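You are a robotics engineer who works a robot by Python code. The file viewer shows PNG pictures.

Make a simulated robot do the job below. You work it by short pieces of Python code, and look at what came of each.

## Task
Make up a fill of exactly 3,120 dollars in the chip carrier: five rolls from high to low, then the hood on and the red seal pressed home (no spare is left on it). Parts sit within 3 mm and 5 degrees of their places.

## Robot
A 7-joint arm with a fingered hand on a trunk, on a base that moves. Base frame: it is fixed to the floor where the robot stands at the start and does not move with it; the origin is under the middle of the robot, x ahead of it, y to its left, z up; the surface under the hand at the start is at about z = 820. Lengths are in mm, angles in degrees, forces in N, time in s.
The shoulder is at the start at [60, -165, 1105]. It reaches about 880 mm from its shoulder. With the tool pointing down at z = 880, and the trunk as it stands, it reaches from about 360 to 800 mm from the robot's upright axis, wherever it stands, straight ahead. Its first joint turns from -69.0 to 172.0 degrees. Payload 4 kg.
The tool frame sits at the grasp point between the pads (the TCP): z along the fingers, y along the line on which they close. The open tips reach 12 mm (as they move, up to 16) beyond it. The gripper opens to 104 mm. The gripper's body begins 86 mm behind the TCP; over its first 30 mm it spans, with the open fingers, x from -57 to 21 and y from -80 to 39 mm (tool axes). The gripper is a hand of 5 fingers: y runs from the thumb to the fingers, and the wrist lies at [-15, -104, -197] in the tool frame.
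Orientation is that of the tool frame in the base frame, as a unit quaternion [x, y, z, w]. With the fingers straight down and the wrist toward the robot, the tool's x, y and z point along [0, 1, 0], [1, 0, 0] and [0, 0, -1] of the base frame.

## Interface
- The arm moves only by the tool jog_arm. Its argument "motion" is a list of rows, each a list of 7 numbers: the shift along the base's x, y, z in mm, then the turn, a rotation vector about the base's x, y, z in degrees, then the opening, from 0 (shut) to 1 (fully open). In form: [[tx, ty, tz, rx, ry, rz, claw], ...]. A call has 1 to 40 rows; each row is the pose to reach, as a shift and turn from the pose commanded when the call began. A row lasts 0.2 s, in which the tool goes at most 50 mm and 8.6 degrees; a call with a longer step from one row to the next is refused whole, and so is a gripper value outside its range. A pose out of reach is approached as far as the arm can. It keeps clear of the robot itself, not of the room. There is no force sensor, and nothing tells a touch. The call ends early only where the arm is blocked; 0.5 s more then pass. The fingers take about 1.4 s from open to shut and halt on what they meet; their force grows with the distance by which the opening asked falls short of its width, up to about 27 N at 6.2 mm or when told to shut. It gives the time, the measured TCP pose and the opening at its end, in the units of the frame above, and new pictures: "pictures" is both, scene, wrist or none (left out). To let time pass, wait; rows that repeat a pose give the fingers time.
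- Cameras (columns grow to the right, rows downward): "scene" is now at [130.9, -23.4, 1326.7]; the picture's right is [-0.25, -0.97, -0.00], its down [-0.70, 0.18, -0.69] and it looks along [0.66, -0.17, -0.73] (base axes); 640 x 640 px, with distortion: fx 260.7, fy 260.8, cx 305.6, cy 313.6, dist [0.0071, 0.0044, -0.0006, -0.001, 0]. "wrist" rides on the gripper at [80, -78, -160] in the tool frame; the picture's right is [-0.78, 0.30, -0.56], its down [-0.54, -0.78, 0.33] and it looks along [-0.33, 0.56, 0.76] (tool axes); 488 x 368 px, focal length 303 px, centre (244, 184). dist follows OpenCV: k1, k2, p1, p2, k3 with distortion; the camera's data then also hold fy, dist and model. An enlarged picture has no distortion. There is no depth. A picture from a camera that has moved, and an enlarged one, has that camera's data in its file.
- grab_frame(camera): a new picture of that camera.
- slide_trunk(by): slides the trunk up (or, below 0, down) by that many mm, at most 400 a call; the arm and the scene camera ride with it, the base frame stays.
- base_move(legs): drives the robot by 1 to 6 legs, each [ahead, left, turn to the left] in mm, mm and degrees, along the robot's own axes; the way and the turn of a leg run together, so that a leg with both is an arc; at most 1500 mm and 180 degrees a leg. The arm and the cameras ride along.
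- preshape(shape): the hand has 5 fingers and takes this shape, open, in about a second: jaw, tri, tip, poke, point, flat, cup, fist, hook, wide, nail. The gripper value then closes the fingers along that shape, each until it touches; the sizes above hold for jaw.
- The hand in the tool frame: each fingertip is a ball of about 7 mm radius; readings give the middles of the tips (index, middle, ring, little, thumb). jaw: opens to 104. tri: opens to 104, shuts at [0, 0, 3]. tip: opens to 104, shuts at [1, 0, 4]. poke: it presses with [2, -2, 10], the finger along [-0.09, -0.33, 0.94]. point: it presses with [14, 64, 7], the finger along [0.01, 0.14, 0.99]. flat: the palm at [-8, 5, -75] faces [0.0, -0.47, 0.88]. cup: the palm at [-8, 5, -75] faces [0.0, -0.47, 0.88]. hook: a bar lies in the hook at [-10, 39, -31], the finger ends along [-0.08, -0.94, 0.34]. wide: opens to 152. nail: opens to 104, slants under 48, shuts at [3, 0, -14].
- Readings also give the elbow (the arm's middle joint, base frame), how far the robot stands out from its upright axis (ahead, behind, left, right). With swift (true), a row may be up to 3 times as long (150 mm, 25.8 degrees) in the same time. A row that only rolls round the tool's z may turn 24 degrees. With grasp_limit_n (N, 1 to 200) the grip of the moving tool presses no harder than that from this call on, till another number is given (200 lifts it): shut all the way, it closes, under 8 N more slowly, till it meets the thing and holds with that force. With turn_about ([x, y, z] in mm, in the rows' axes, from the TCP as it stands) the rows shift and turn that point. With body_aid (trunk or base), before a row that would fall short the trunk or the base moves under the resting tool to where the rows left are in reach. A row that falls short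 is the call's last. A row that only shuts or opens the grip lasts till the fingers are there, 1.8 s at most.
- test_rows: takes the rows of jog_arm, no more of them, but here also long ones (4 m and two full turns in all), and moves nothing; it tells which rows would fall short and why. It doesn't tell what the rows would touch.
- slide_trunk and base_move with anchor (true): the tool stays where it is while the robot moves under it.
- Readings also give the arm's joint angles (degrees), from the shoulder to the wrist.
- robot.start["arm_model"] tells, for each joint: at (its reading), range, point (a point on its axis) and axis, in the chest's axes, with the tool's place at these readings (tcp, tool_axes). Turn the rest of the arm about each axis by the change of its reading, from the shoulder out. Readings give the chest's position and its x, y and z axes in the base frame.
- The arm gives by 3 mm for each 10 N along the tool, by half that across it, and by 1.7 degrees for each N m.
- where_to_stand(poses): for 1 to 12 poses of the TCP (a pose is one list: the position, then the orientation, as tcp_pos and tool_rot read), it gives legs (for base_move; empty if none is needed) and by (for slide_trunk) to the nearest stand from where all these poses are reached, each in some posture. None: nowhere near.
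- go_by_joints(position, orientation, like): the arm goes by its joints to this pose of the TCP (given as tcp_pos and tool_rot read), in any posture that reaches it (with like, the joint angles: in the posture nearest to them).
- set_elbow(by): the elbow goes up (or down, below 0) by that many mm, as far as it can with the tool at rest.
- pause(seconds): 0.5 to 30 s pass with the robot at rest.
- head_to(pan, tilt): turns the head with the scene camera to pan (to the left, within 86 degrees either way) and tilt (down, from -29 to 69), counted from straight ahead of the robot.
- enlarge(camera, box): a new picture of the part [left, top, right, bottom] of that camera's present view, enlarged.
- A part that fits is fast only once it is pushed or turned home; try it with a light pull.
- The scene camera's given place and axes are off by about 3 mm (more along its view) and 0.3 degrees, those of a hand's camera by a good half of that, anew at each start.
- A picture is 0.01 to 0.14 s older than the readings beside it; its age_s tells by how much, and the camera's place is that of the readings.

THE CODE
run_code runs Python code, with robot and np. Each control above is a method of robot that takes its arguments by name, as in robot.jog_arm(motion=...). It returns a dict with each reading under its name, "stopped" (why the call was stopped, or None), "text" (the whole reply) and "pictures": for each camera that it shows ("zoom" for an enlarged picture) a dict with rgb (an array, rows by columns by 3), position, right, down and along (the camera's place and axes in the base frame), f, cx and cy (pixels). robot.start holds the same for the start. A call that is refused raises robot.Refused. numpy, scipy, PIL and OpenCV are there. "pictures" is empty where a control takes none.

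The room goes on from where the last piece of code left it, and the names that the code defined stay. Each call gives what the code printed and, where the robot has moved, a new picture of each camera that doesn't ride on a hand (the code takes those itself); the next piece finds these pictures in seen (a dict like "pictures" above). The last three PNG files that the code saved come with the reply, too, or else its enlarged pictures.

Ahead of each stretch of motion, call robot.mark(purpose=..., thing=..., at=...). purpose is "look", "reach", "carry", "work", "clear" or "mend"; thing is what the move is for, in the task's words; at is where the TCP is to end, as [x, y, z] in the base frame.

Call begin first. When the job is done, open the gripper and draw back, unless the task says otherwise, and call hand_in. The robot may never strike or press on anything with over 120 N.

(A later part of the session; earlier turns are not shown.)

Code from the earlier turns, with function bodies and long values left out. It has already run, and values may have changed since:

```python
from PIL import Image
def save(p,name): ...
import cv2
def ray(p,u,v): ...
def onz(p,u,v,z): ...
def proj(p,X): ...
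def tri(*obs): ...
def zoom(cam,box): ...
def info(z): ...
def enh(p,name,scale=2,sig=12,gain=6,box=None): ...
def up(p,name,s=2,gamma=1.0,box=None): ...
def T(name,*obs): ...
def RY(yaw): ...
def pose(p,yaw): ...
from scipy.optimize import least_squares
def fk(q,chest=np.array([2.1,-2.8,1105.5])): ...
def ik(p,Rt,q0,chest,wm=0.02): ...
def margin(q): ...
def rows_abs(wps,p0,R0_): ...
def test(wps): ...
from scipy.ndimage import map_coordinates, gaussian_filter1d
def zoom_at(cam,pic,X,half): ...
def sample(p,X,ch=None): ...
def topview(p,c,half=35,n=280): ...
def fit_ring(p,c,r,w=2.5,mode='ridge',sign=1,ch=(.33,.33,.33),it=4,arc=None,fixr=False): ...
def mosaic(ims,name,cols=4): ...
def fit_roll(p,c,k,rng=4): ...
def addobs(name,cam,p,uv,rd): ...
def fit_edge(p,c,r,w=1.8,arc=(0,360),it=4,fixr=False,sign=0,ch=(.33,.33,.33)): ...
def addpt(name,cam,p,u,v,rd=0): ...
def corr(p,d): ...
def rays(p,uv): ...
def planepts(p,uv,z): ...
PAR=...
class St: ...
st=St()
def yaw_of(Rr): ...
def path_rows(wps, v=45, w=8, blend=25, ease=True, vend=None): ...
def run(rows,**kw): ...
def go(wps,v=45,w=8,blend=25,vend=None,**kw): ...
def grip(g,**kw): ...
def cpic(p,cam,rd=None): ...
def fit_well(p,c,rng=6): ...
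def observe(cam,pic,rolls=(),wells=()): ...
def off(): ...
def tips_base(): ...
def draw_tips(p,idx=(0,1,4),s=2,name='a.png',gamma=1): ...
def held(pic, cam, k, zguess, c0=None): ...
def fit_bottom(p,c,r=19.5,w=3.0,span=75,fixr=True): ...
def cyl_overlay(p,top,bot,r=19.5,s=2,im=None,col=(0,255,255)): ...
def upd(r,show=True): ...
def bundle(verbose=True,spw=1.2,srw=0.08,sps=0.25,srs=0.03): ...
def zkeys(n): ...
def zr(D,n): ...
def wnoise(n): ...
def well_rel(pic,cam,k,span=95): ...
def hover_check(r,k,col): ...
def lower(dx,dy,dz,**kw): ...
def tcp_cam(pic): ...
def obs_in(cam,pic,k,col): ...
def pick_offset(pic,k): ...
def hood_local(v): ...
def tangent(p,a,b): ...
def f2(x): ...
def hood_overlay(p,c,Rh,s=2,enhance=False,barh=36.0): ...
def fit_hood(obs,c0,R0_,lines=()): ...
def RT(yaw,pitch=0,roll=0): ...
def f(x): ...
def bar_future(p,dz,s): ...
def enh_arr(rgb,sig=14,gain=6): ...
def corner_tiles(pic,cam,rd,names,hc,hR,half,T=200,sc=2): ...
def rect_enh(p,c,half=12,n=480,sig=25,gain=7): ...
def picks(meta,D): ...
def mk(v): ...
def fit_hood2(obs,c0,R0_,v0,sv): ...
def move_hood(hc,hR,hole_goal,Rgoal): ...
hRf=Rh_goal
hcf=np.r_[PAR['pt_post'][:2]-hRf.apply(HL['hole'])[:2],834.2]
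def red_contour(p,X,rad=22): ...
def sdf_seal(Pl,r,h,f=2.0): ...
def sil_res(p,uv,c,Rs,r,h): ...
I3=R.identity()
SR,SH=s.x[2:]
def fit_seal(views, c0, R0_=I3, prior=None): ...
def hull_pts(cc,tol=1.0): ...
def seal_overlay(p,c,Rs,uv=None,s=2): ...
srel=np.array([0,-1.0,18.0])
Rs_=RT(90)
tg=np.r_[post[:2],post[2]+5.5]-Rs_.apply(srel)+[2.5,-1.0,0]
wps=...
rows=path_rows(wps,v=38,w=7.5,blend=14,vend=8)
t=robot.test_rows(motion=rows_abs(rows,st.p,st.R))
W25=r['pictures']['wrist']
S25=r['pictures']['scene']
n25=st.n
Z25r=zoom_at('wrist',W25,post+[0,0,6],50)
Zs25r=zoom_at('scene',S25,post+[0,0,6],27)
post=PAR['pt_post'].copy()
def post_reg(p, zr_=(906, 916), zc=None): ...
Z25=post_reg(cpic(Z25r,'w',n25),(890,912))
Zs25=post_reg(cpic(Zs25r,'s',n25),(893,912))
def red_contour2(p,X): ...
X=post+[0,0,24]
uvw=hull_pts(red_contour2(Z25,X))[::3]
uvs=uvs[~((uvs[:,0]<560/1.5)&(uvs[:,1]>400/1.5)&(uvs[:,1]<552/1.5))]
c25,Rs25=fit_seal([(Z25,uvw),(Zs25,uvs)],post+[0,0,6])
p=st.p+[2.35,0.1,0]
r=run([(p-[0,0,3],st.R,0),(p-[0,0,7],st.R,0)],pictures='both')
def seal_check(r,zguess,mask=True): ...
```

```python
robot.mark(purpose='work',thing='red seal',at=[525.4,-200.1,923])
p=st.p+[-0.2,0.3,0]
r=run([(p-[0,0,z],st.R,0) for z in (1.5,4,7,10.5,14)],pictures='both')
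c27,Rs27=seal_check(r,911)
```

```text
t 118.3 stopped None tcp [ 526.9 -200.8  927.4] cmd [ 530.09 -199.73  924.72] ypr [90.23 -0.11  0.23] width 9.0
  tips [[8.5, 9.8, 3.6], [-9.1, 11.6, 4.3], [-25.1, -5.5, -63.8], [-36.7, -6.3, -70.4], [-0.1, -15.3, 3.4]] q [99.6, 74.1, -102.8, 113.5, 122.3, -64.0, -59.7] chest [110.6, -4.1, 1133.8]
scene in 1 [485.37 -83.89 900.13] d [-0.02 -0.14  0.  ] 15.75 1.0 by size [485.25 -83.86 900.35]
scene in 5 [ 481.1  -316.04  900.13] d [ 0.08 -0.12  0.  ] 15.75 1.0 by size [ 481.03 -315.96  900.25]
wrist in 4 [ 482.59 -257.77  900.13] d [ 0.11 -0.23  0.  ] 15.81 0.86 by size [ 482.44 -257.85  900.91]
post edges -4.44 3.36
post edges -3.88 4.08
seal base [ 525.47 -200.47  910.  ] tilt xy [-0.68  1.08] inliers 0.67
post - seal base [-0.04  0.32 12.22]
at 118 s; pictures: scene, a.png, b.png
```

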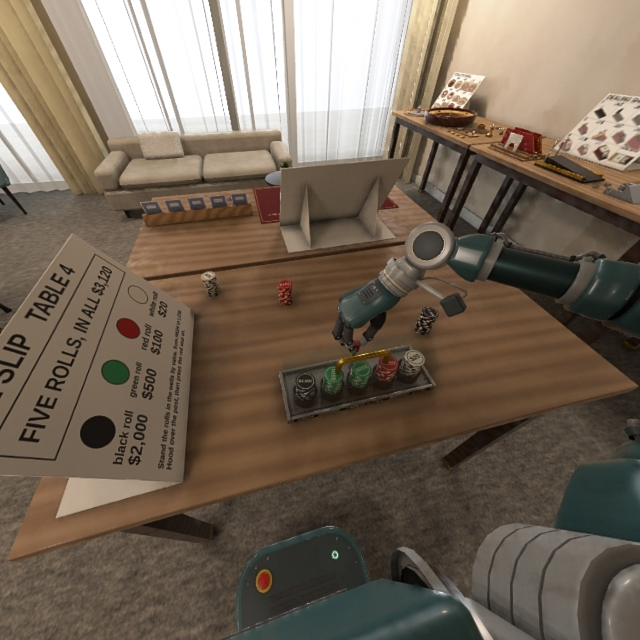

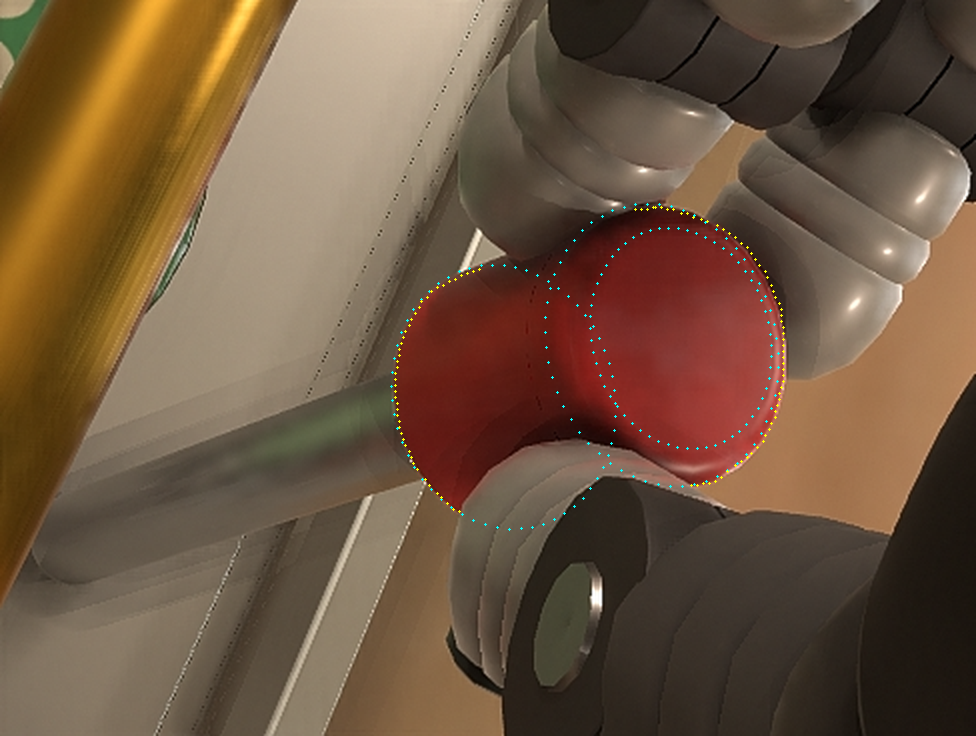

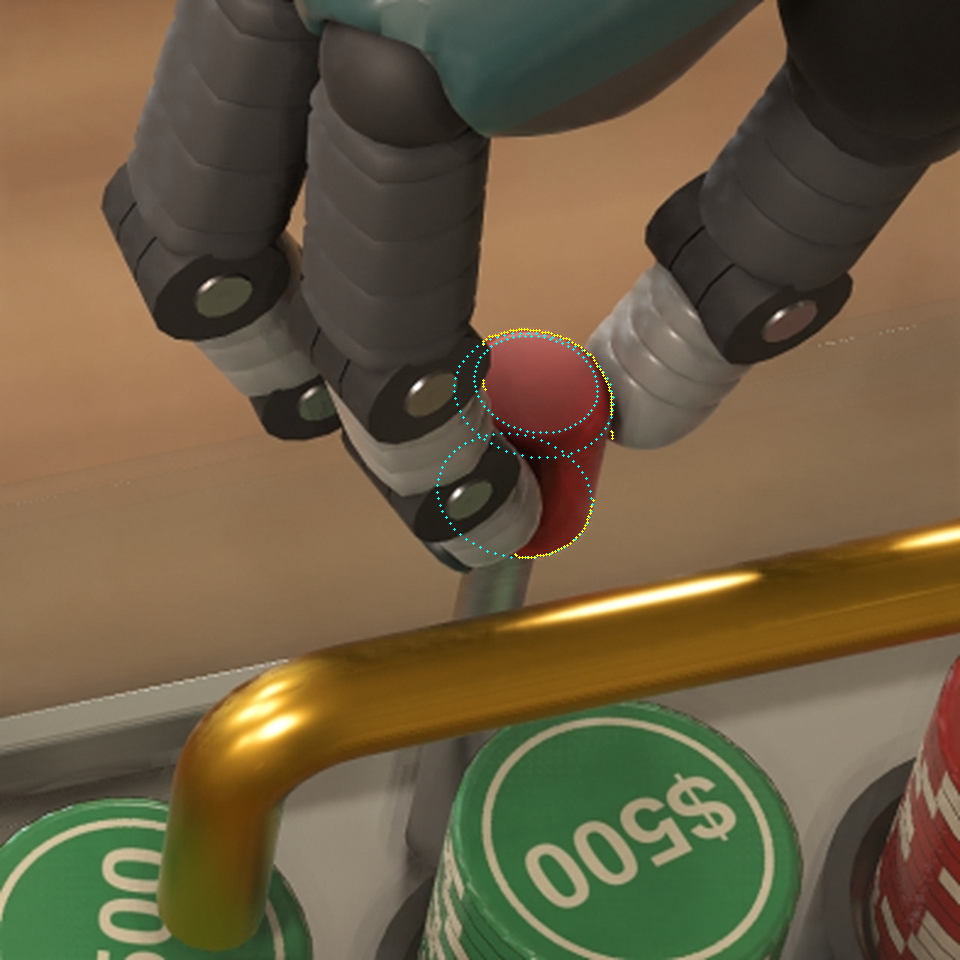

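```python
p=st.p.copy()
r=run([(p,st.R,0)]+[(p-[0,0,z],st.R,0) for z in (2,4,6,7.5)],grasp_limit_n=16,pictures='both')
c28,Rs28=seal_check(r,906.5)
```

```text
t 119.6 stopped None tcp [ 526.7 -199.2  922.4] cmd [ 530.09 -199.73  917.22] ypr [90.12 -0.23  0.23] width 7.5
  tips [[9.4, 8.3, 4.0], [-9.2, 9.3, 3.6], [-25.7, -4.9, -65.3], [-36.7, -6.3, -70.4], [-0.6, -14.6, 3.1]] q [98.8, 74.2, -102.8, 113.5, 122.0, -63.3, -60.1] chest [109.2, -3.3, 1134.0]
scene in 1 [485.35 -83.8  900.14] d [-0.05 -0.04  0.  ] 15.74 1.0 by size [485.39 -83.81 900.07]
scene in 5 [ 481.   -315.99  900.14] d [-0.   -0.06  0.  ] 15.74 1.0 by size [ 480.97 -315.95  900.21]
wrist in 4 [ 482.51 -258.46  900.14] d [ 0.03 -0.9   0.  ] 15.7 0.87 by size [ 482.6  -258.41  899.72]
post edges -4.4 3.56
post edges -3.92 4.88
seal base [ 524.64 -200.15  907.1 ] tilt xy [0.51 1.71] inliers 0.54
post - seal base [ 0.79  0.   15.11]
at 120 s; pictures: scene, a.png, b.png
```

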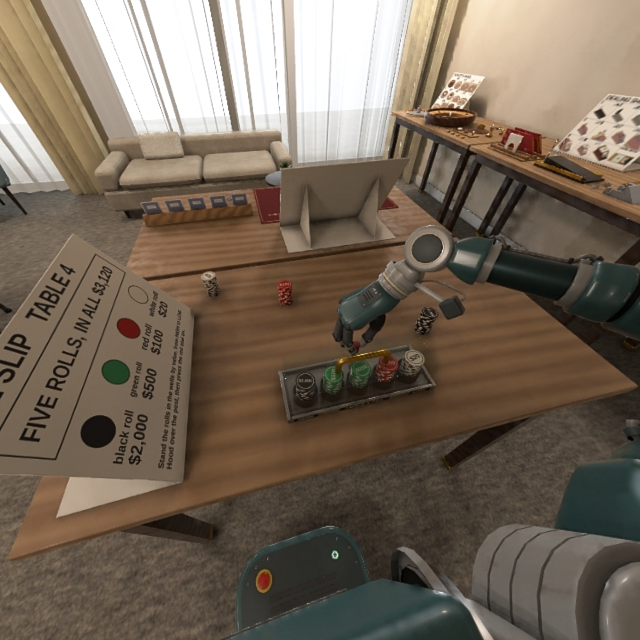

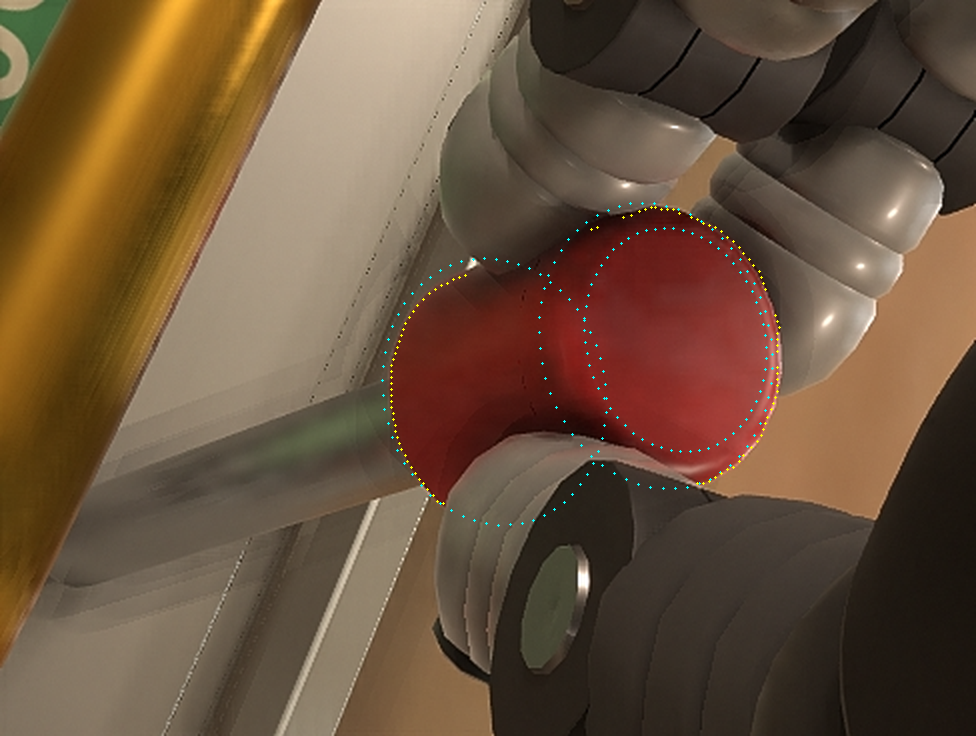

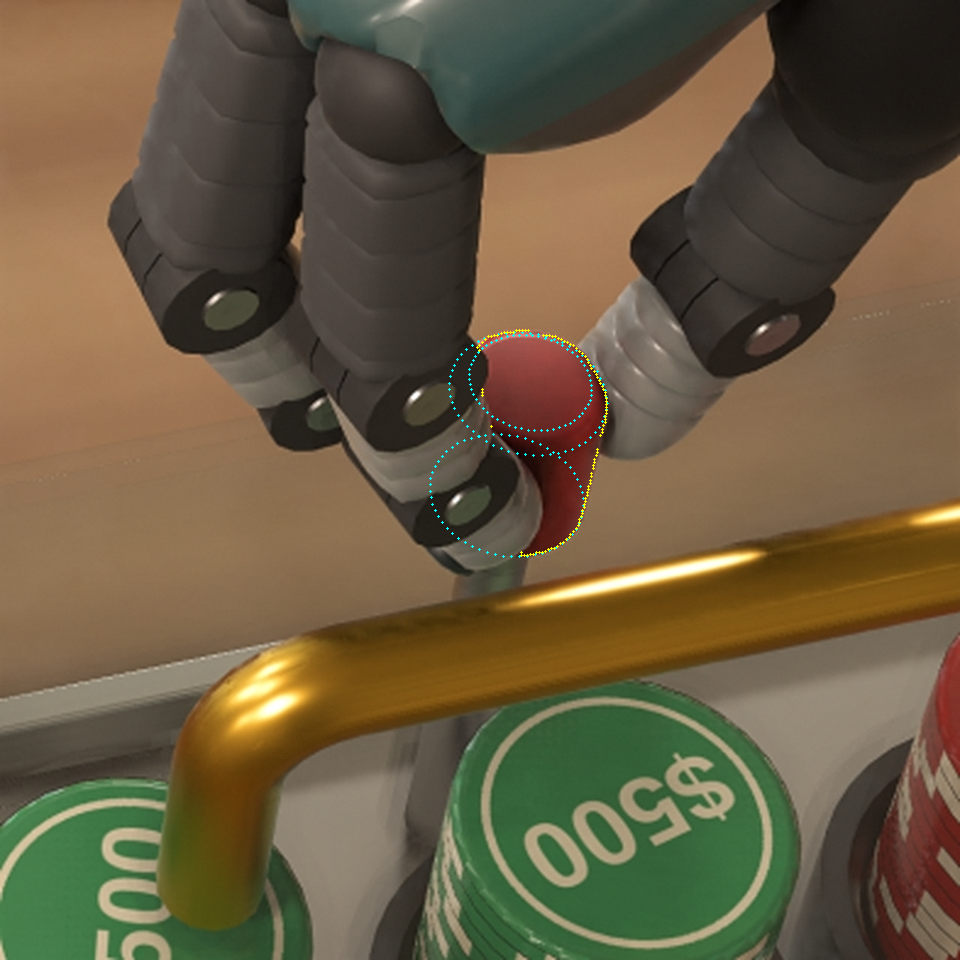

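```python
def seal_top(Sp):
    # height of the seal from its upper outline in the scene view, the seal taken as upright on the post
    Zs=cpic(zoom_at('scene',Sp,np.r_[post[:2],918],27),'s',st.n); cc=red_contour2(Zs,np.r_[post[:2],926]); uv=hull_pts(cc)
    top=uv[uv[:,1]<uv[:,1].min()+10]; bot=uv[uv[:,1]>uv[:,1].max()-8]
    out=[]
    for q in (top,bot):
        s=least_squares(lambda x:sil_res(Zs,q,np.r_[post[:2],x[0]],I3,SR,SH),[906.5],loss='cauchy',f_scale=0.2,diff_step=1e-5); out.append(round(float(s.x[0]),2))
    return out
print('before',seal_top(r['pictures']['scene']))
p=st.p.copy()
r=run([(p,st.R,0)]+[(p-[0,0,z],st.R,0) for z in (1.5,3,4.5,5.5)],grasp_limit_n=200,pictures='both')
c29,Rs29=seal_check(r,906.5); print('after',seal_top(r['pictures']['scene']),'tcp cam',tcp_cam(r['pictures']['wrist']),wnoise(st.n))
```

```text
before [906.39, 906.53]
t 120.8 stopped None tcp [ 526.2 -200.   920.5] cmd [ 530.09 -199.73  911.72] ypr [90.12 -0.46  0.34] width 5.0
  tips [[8.0, 7.0, 4.4], [-10.5, 8.7, 2.5], [-25.7, -4.9, -65.3], [-36.7, -6.3, -70.4], [-0.7, -13.1, 2.5]] q [98.5, 74.1, -102.8, 113.4, 121.9, -63.0, -60.3] chest [108.6, -4.1, 1134.0]
scene in 1 [485.57 -83.76 900.11] d [0.14 0.03 0.  ] 15.74 1.0 by size [485.61 -83.77 900.02]
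scene in 5 [ 481.12 -315.93  900.11] d [0.09 0.02 0.  ] 15.74 1.0 by size [ 481.15 -315.97  900.05]
wrist in 4 [ 483.15 -257.22  900.11] d [0.64 0.36 0.  ] 15.68 0.87 by size [ 483.29 -257.16  899.46]
post edges -4.36 3.52
post edges -3.96 3.68
seal base [ 525.61 -200.09  906.34] tilt xy [-0.66 -0.19] inliers 0.79
post - seal base [-0.18 -0.06 15.87]
after [906.33, 906.41] tcp cam [ 526.32 -198.88  920.62] [-0.68 -0.35  0.58]
at 121 s; pictures: scene, a.png, b.png
```

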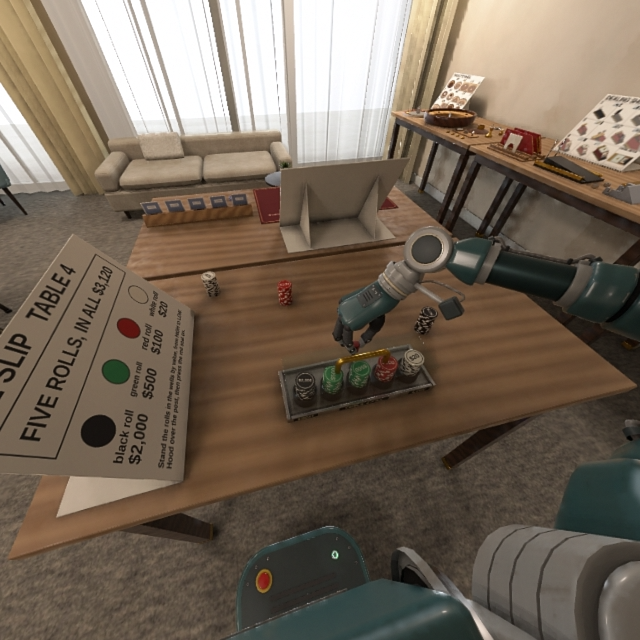

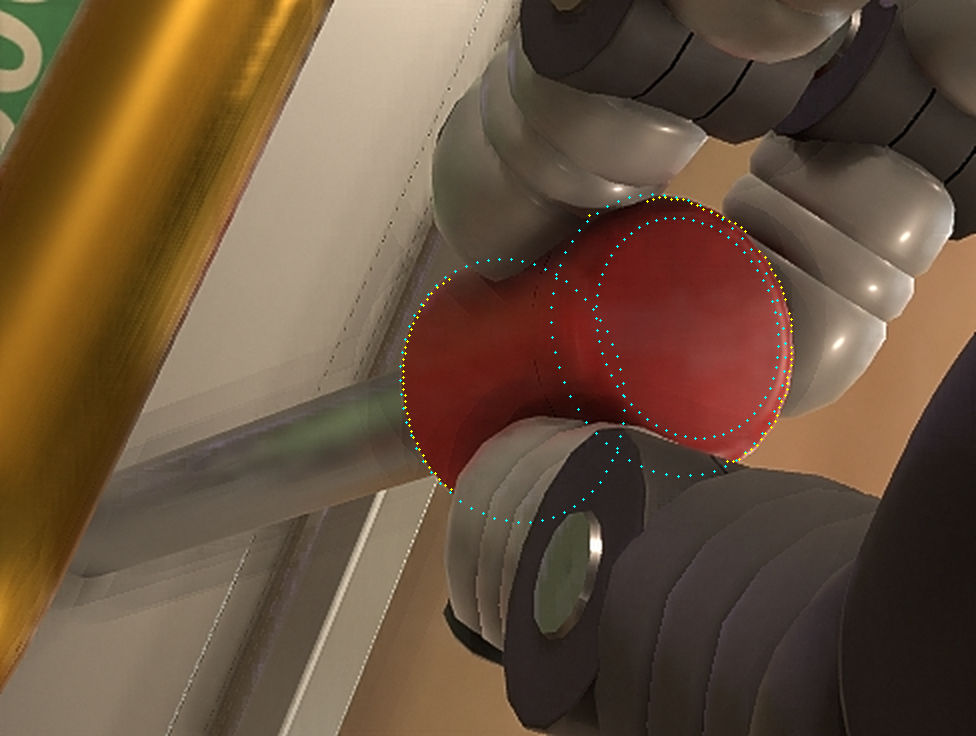

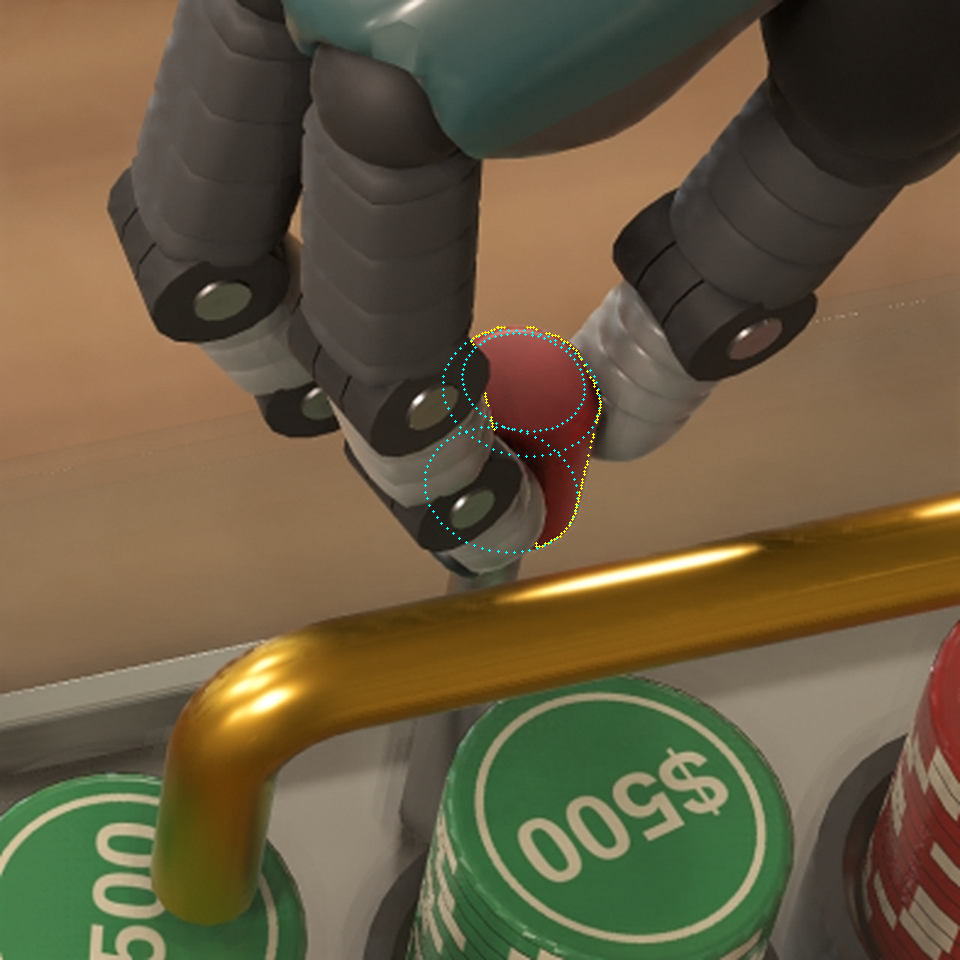

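```python
p=st.p.copy()
r=run([(np.r_[p[:2],z],st.R,0) for z in (916,920,922,923)],grasp_limit_n=14,pictures='both')
c30,Rs30=seal_check(r,906.5); print('pulled',seal_top(r['pictures']['scene']),'tcp cam',tcp_cam(r['pictures']['wrist']),wnoise(st.n))
```

```text
t 122.1 stopped None tcp [ 525.1 -199.4  922.3] cmd [ 530.09 -199.73  923.  ] ypr [90.23 -0.11  0.23] width 5.3
  tips [[7.1, 8.5, 4.3], [-9.1, 9.9, 3.8], [-24.5, -3.1, -66.0], [-36.9, -5.6, -71.6], [-0.7, -14.1, 3.7]] q [98.6, 74.3, -102.4, 113.8, 121.9, -63.7, -59.9] chest [111.2, -4.5, 1134.0]
scene in 1 [485.34 -83.81 900.08] d [-0.1  -0.06  0.  ] 15.75 1.0 by size [485.21 -83.78 900.32]
scene in 5 [ 481.04 -315.93  900.08] d [-0.01  0.02  0.  ] 15.75 1.0 by size [ 480.99 -315.86  900.18]
wrist in 4 [ 482.33 -257.7   900.08] d [-0.2  -0.13  0.  ] 15.8 0.89 by size [ 482.18 -257.77  900.77]
post edges -4.28 3.68
post edges -3.88 4.16
seal base [ 525.01 -199.94  906.97] tilt xy [0.12 1.29] inliers 0.62
post - seal base [ 0.43 -0.21 15.24]
pulled [906.45, 906.58] tcp cam [ 524.71 -199.34  923.67] [ 0.23  0.19 -0.13]
at 122 s; pictures: scene, a.png, b.png
```

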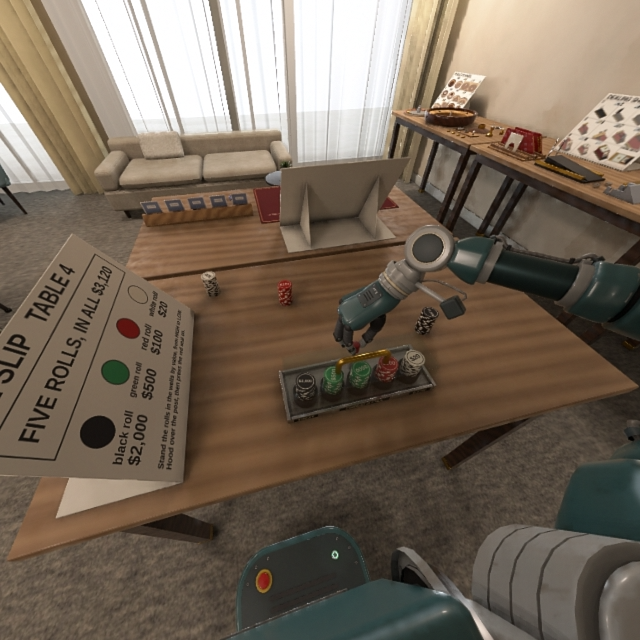

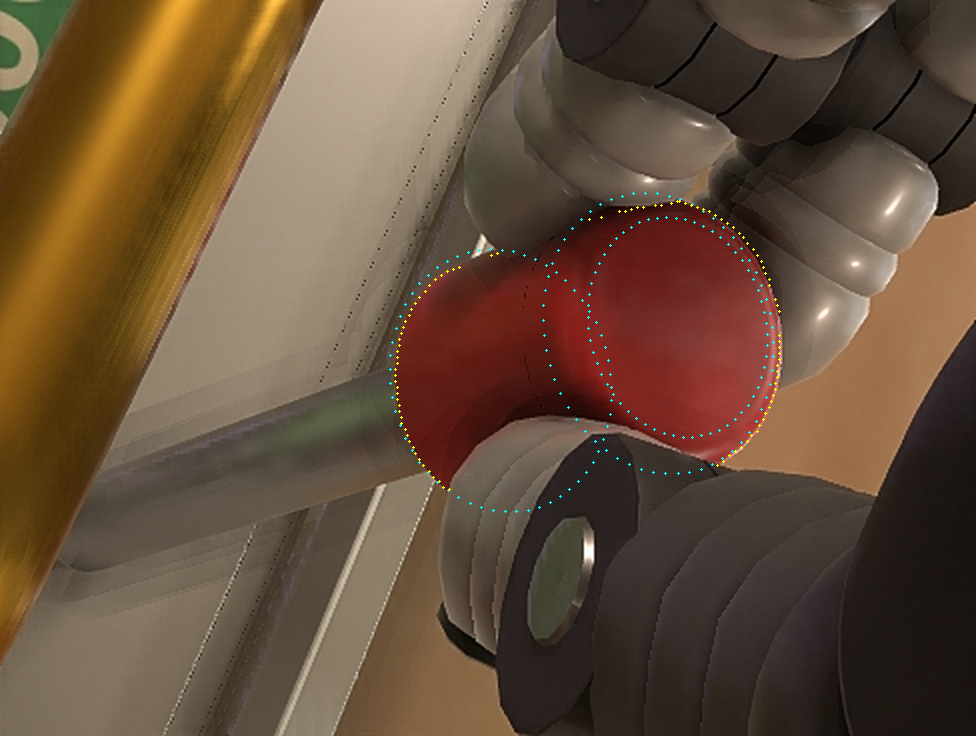

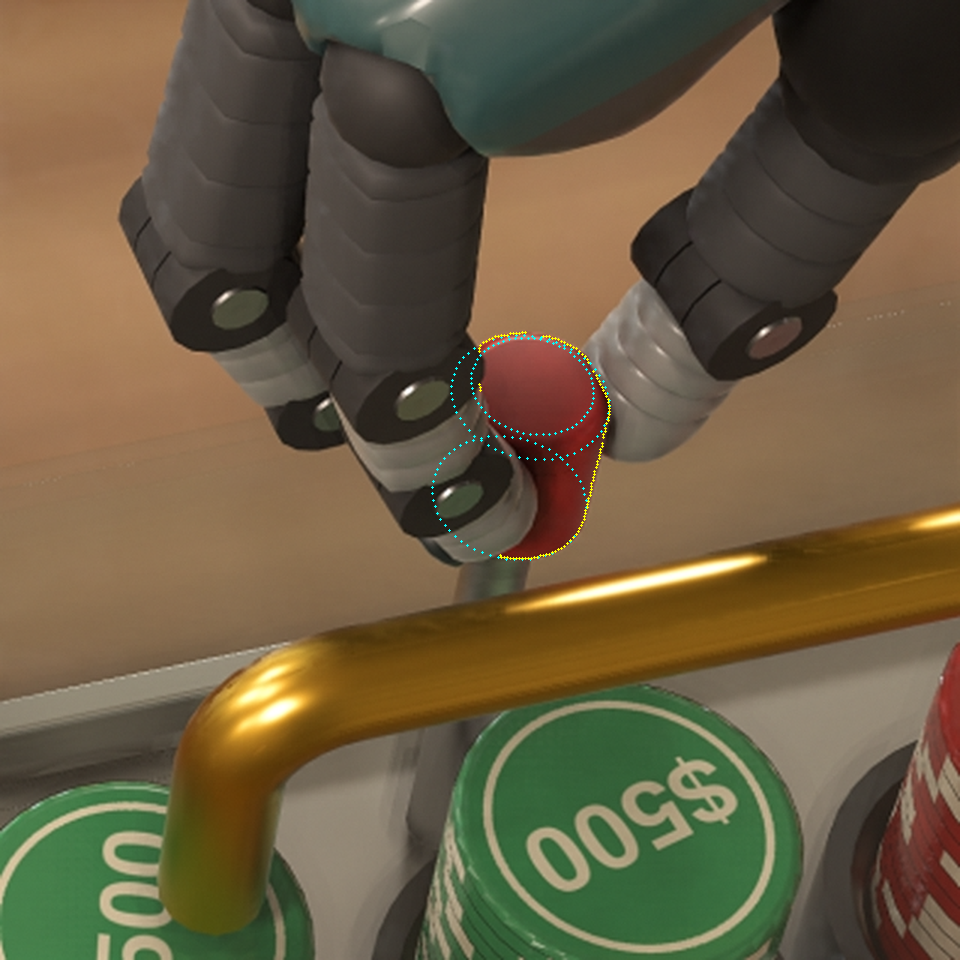

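```python
r=run([(st.p+[0,0,1.7],st.R,0)],pictures='both')
Sp=r['pictures']['scene']; obs_in('scene',Sp,1,'b'); obs_in('scene',Sp,5,'w'); obs_in('wrist',r['pictures']['wrist'],4,'r'); bundle(0)
print('pulled',seal_top(Sp),'tcp cam',tcp_cam(r['pictures']['wrist']),wnoise(st.n))
up(zoom_at('scene',Sp,np.r_[post[:2],918],27),'a.png',1.2)
```

```text
t 122.5 stopped None tcp [ 526.7 -200.4  922.7] cmd [ 530.09 -199.73  924.7 ] ypr [90.11 -0.11  0.34] width 4.8
  tips [[11.3, 7.9, 3.6], [-9.1, 9.9, 3.8], [-24.5, -3.1, -66.0], [-36.9, -5.6, -71.6], [-0.1, -14.0, 3.3]] q [98.7, 74.3, -102.3, 113.7, 121.9, -63.7, -59.8] chest [111.7, -4.7, 1134.1]
scene in 1 [485.39 -83.86 900.09] d [-0.05 -0.09  0.  ] 15.75 1.0 by size [485.32 -83.84 900.21]
scene in 5 [ 481.09 -315.97  900.09] d [ 0.05 -0.03  0.  ] 15.74 1.0 by size [ 481.05 -315.92  900.17]
wrist in 4 [ 481.78 -258.05  900.09] d [-0.74 -0.48  0.  ] 15.73 0.86 by size [ 481.82 -258.03  899.92]
pulled [906.39, 906.61] tcp cam [ 525.76 -199.98  923.13] [0.65 0.42 0.13]
at 123 s; pictures: scene, a.png
```

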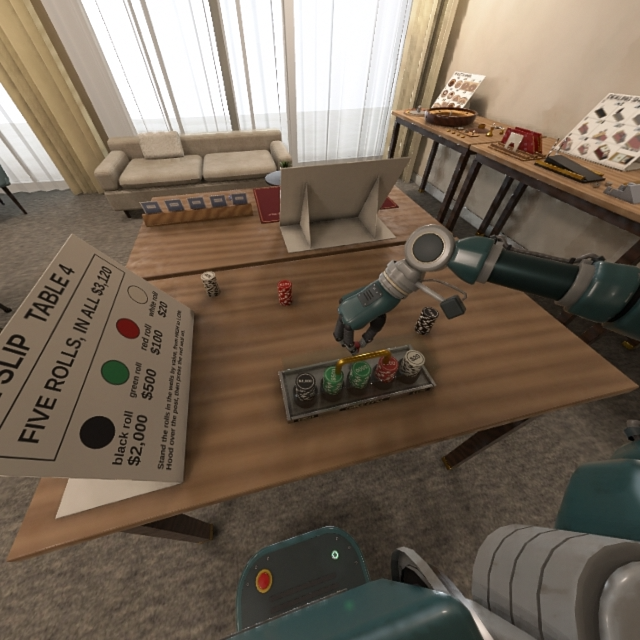

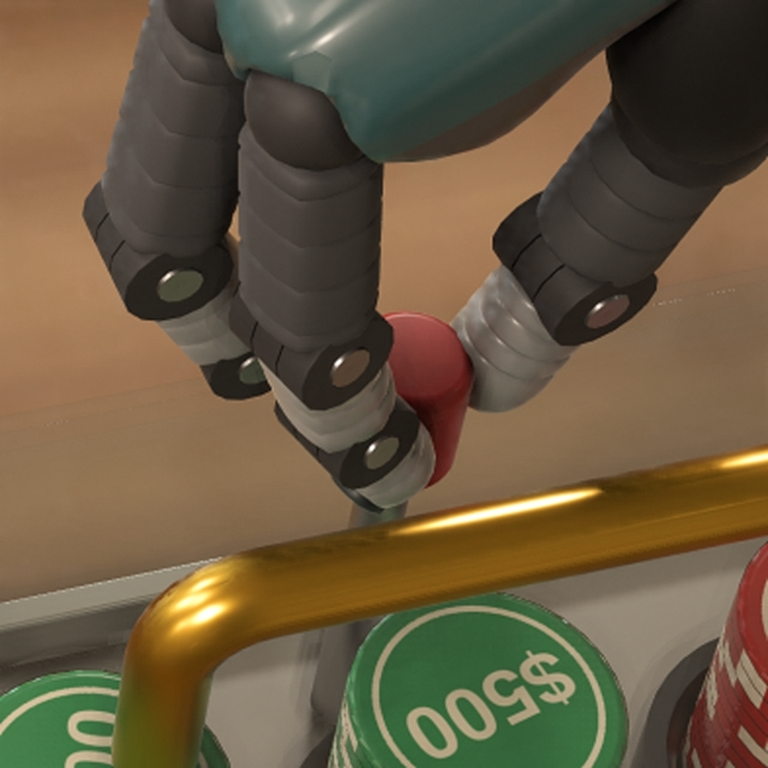

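```python
robot.mark(purpose='clear',thing='red seal',at=[560,-260,1060])
p=st.p.copy()
r=run([(p-[0,0,2],st.R,0.38)])
r=go([([p[0],p[1],975],RT(90),0.5),([560,-260,1060],RT(75),1.0)],blend=20,pictures='both')
Sp=r['pictures']['scene']; Wp=r['pictures']['wrist']; nF=st.n
for k,cn in zip(range(1,6),'bggrw'): obs_in('scene',Sp,k,cn)
observe('scene',Sp,['rf','wf','bf'],[]); bundle(0)
print('seal',seal_top(Sp)); print({k:(PAR['in_%d'%k]-PAR['wello_%d'%k]).round(1).tolist() for k in range(1,6)})
up(zoom('scene',[270,320,445,435]),'a.png',1.7,0.85); up(Wp,'b.png',2)
tiles,metaF=corner_tiles(Sp,'scene',nF,['tNR','tFR','tNL','tFL','bFL','bFR','fR','fL'],hcf,hRf,27); mosaic(tiles,'c.png',4)
```

```text
t 123.2 stopped None tcp [ 526.3 -199.8  922.8] cmd [ 530.09 -199.73  922.7 ] ypr [90.11 -0.11  0.23] width 8.0
  tips [[11.3, 10.3, 4.5], [-9.4, 10.6, 4.5], [-24.5, -3.1, -66.0], [-36.9, -5.6, -71.6], [-0.6, -17.6, 2.9]] q [98.7, 74.2, -102.2, 113.8, 121.8, -63.6, -59.6] chest [111.3, -4.5, 1134.2]
t 125.3 stopped None tcp [ 557.2 -260.3 1062.6] cmd [ 560. -260. 1060.] ypr [75.18 -0.04  0.34] width 97.4
  tips [[9.1, 57.1, 2.7], [-8.0, 57.6, 4.2], [-24.7, -7.1, -55.3], [-36.0, -9.1, -62.1], [1.0, -58.0, 2.9]] q [115.6, 76.1, -98.1, 103.5, 126.6, -78.7, -45.9] chest [111.1, -4.7, 1134.1]
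scene in 1 [485.32 -83.87 900.09] d [-0.1  -0.08  0.  ] 15.75 1.0 by size [485.19 -83.84 900.34]
scene in 2 [ 485.46 -141.23  900.09] d [-0.06 -0.03  0.  ] 15.75 0.88 by size [ 485.38 -141.19  900.24]
scene in 3 [ 484.51 -198.9   900.09] d [ 0.02 -0.01  0.  ] 15.73 1.0 by size [ 484.61 -198.97  899.9 ]
scene in 4 [ 482.48 -257.64  900.09] d [-0.02 -0.04  0.  ] 15.77 0.87 by size [ 482.09 -257.26  900.82]
scene in 5 [ 481.01 -316.01  900.09] d [-0.02 -0.04  0.  ] 15.75 1.0 by size [ 480.95 -315.93  900.21]
s rf [ 790.92 -102.51  888.07] d [ 0.05 -0.04  0.  ] 15.74 1.0
s wf [883.18 101.57 888.07] d [0.04 0.01 0.  ] 15.73 1.0
s bf [ 596.49 -429.66  888.07] d [0.03 0.   0.  ] 15.74 1.0
seal [906.58, 906.42]
{1: [-0.5, -0.1], 2: [0.7, 0.4], 3: [0.8, 0.7], 4: [-0.2, -0.0], 5: [-0.6, -0.4]}
at 140 s; pictures: scene, a.png, b.png, c.png
```

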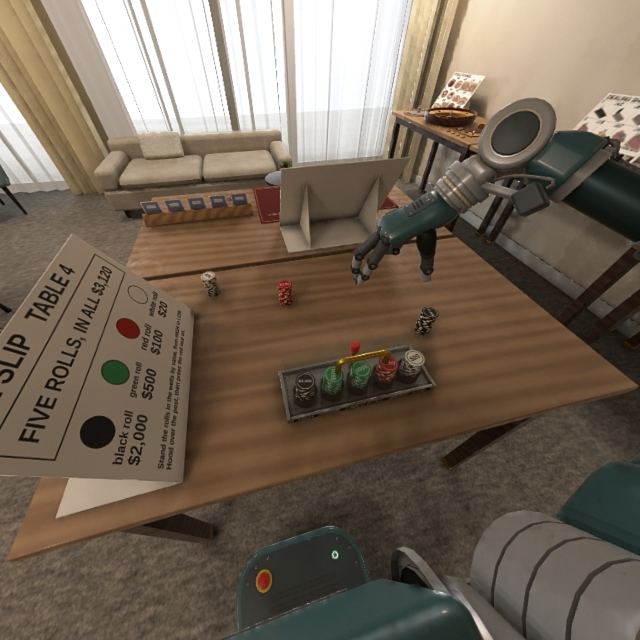

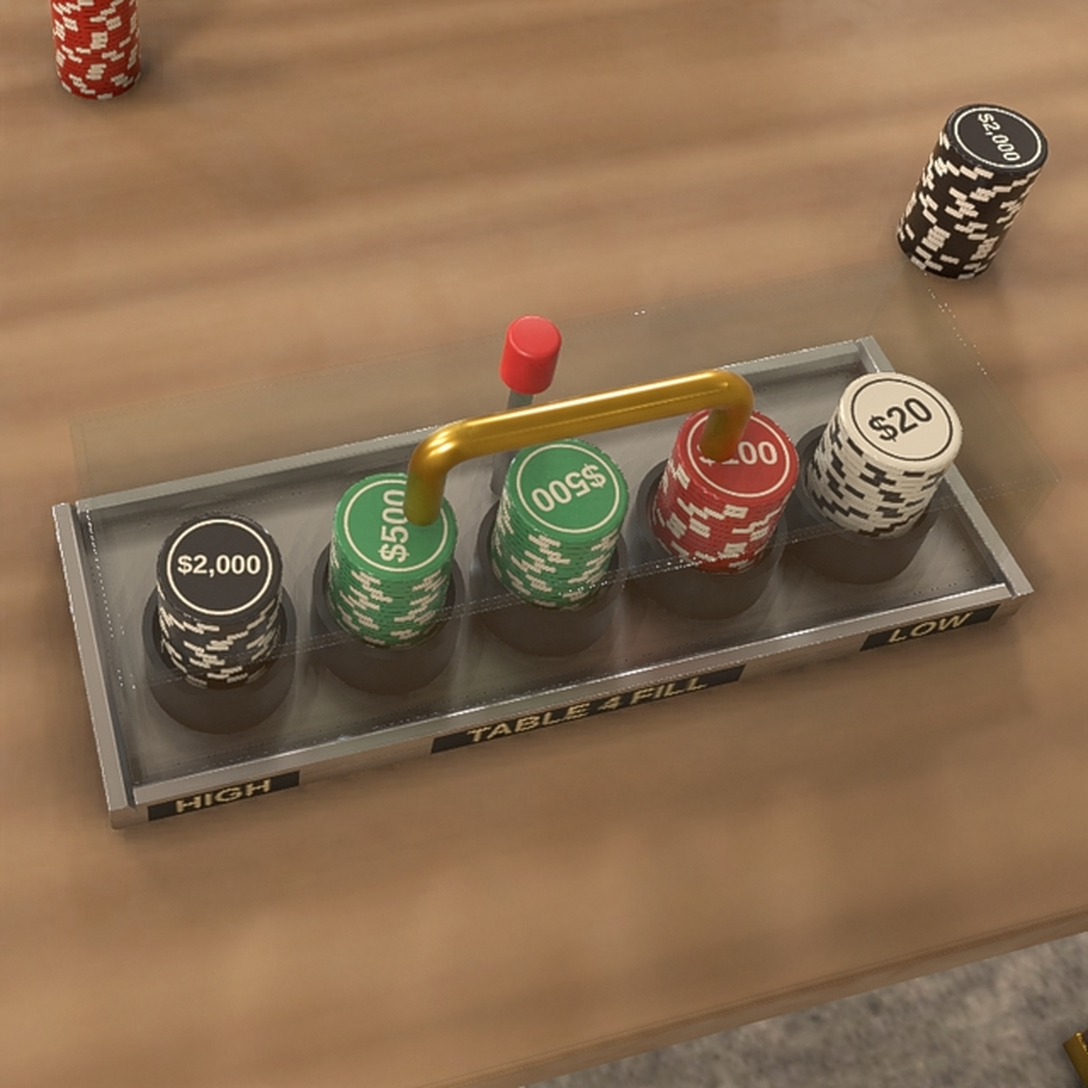

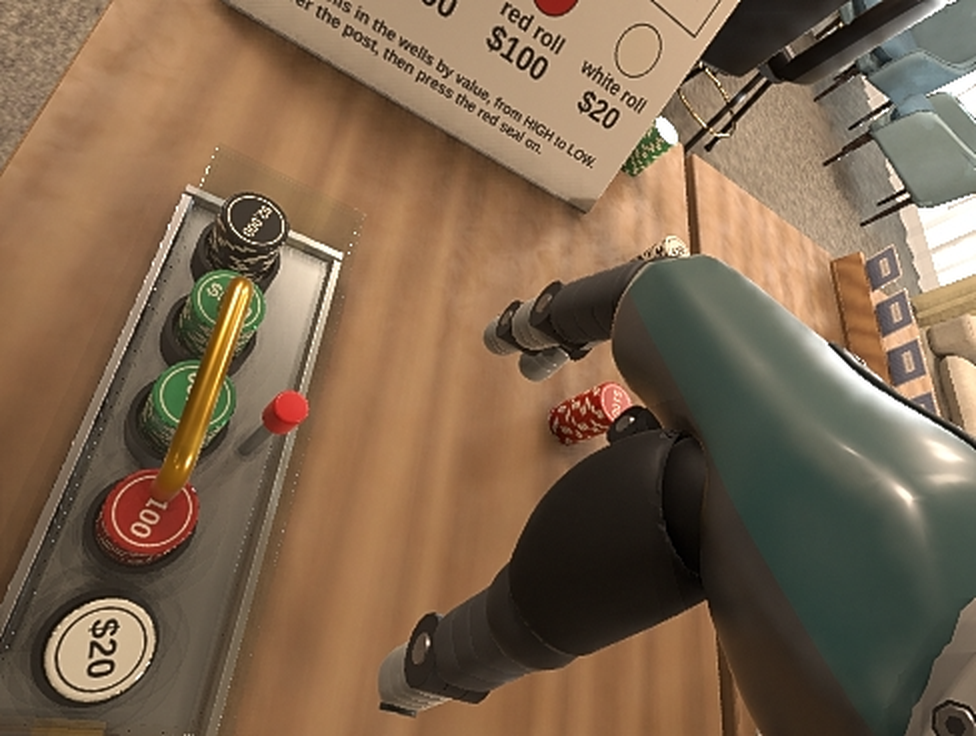

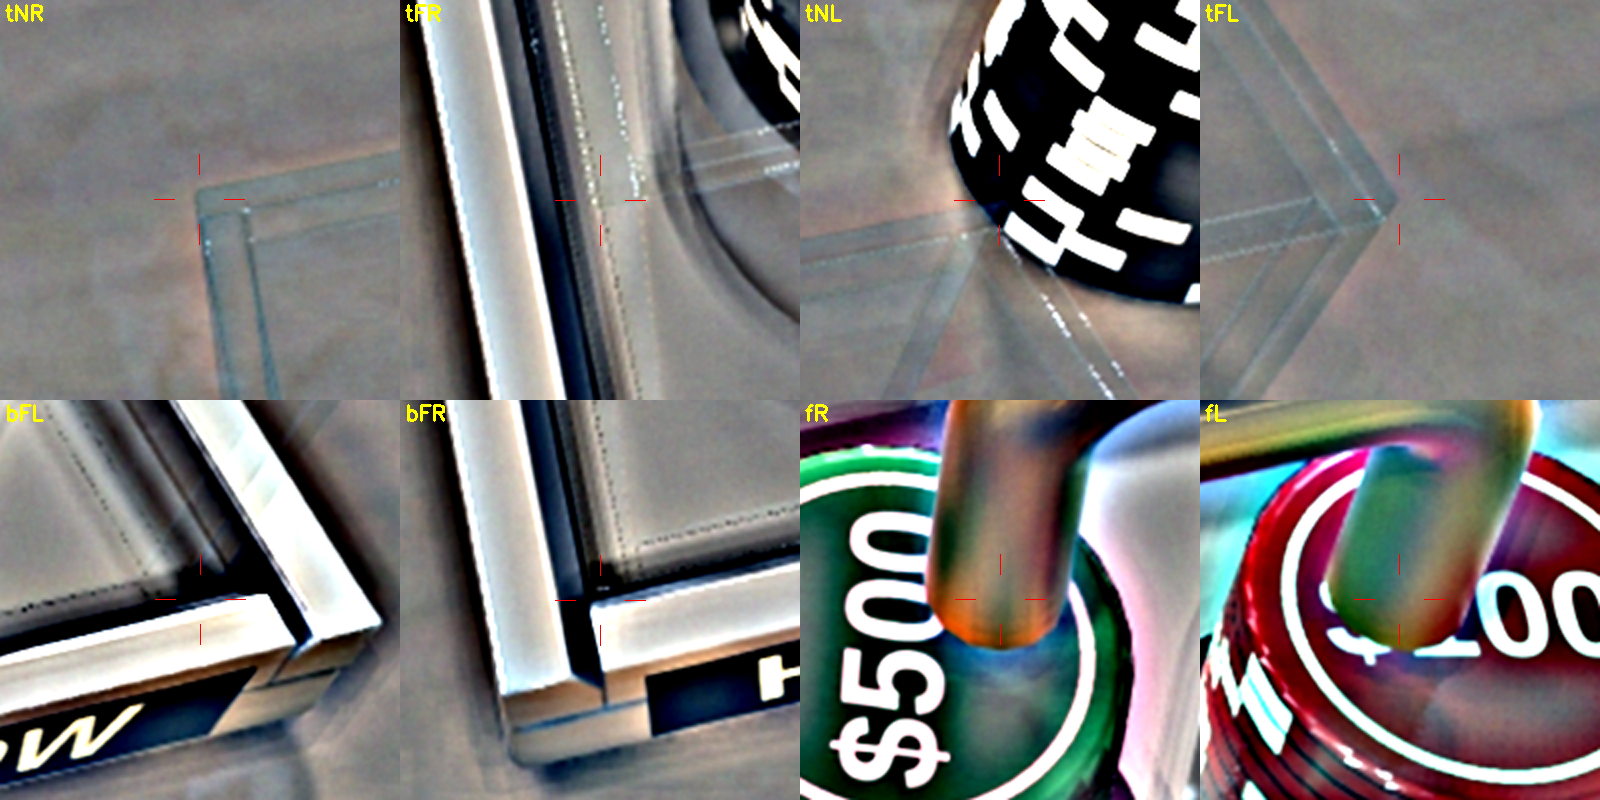

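Request:
hand_in()

```text
Handed in.
```

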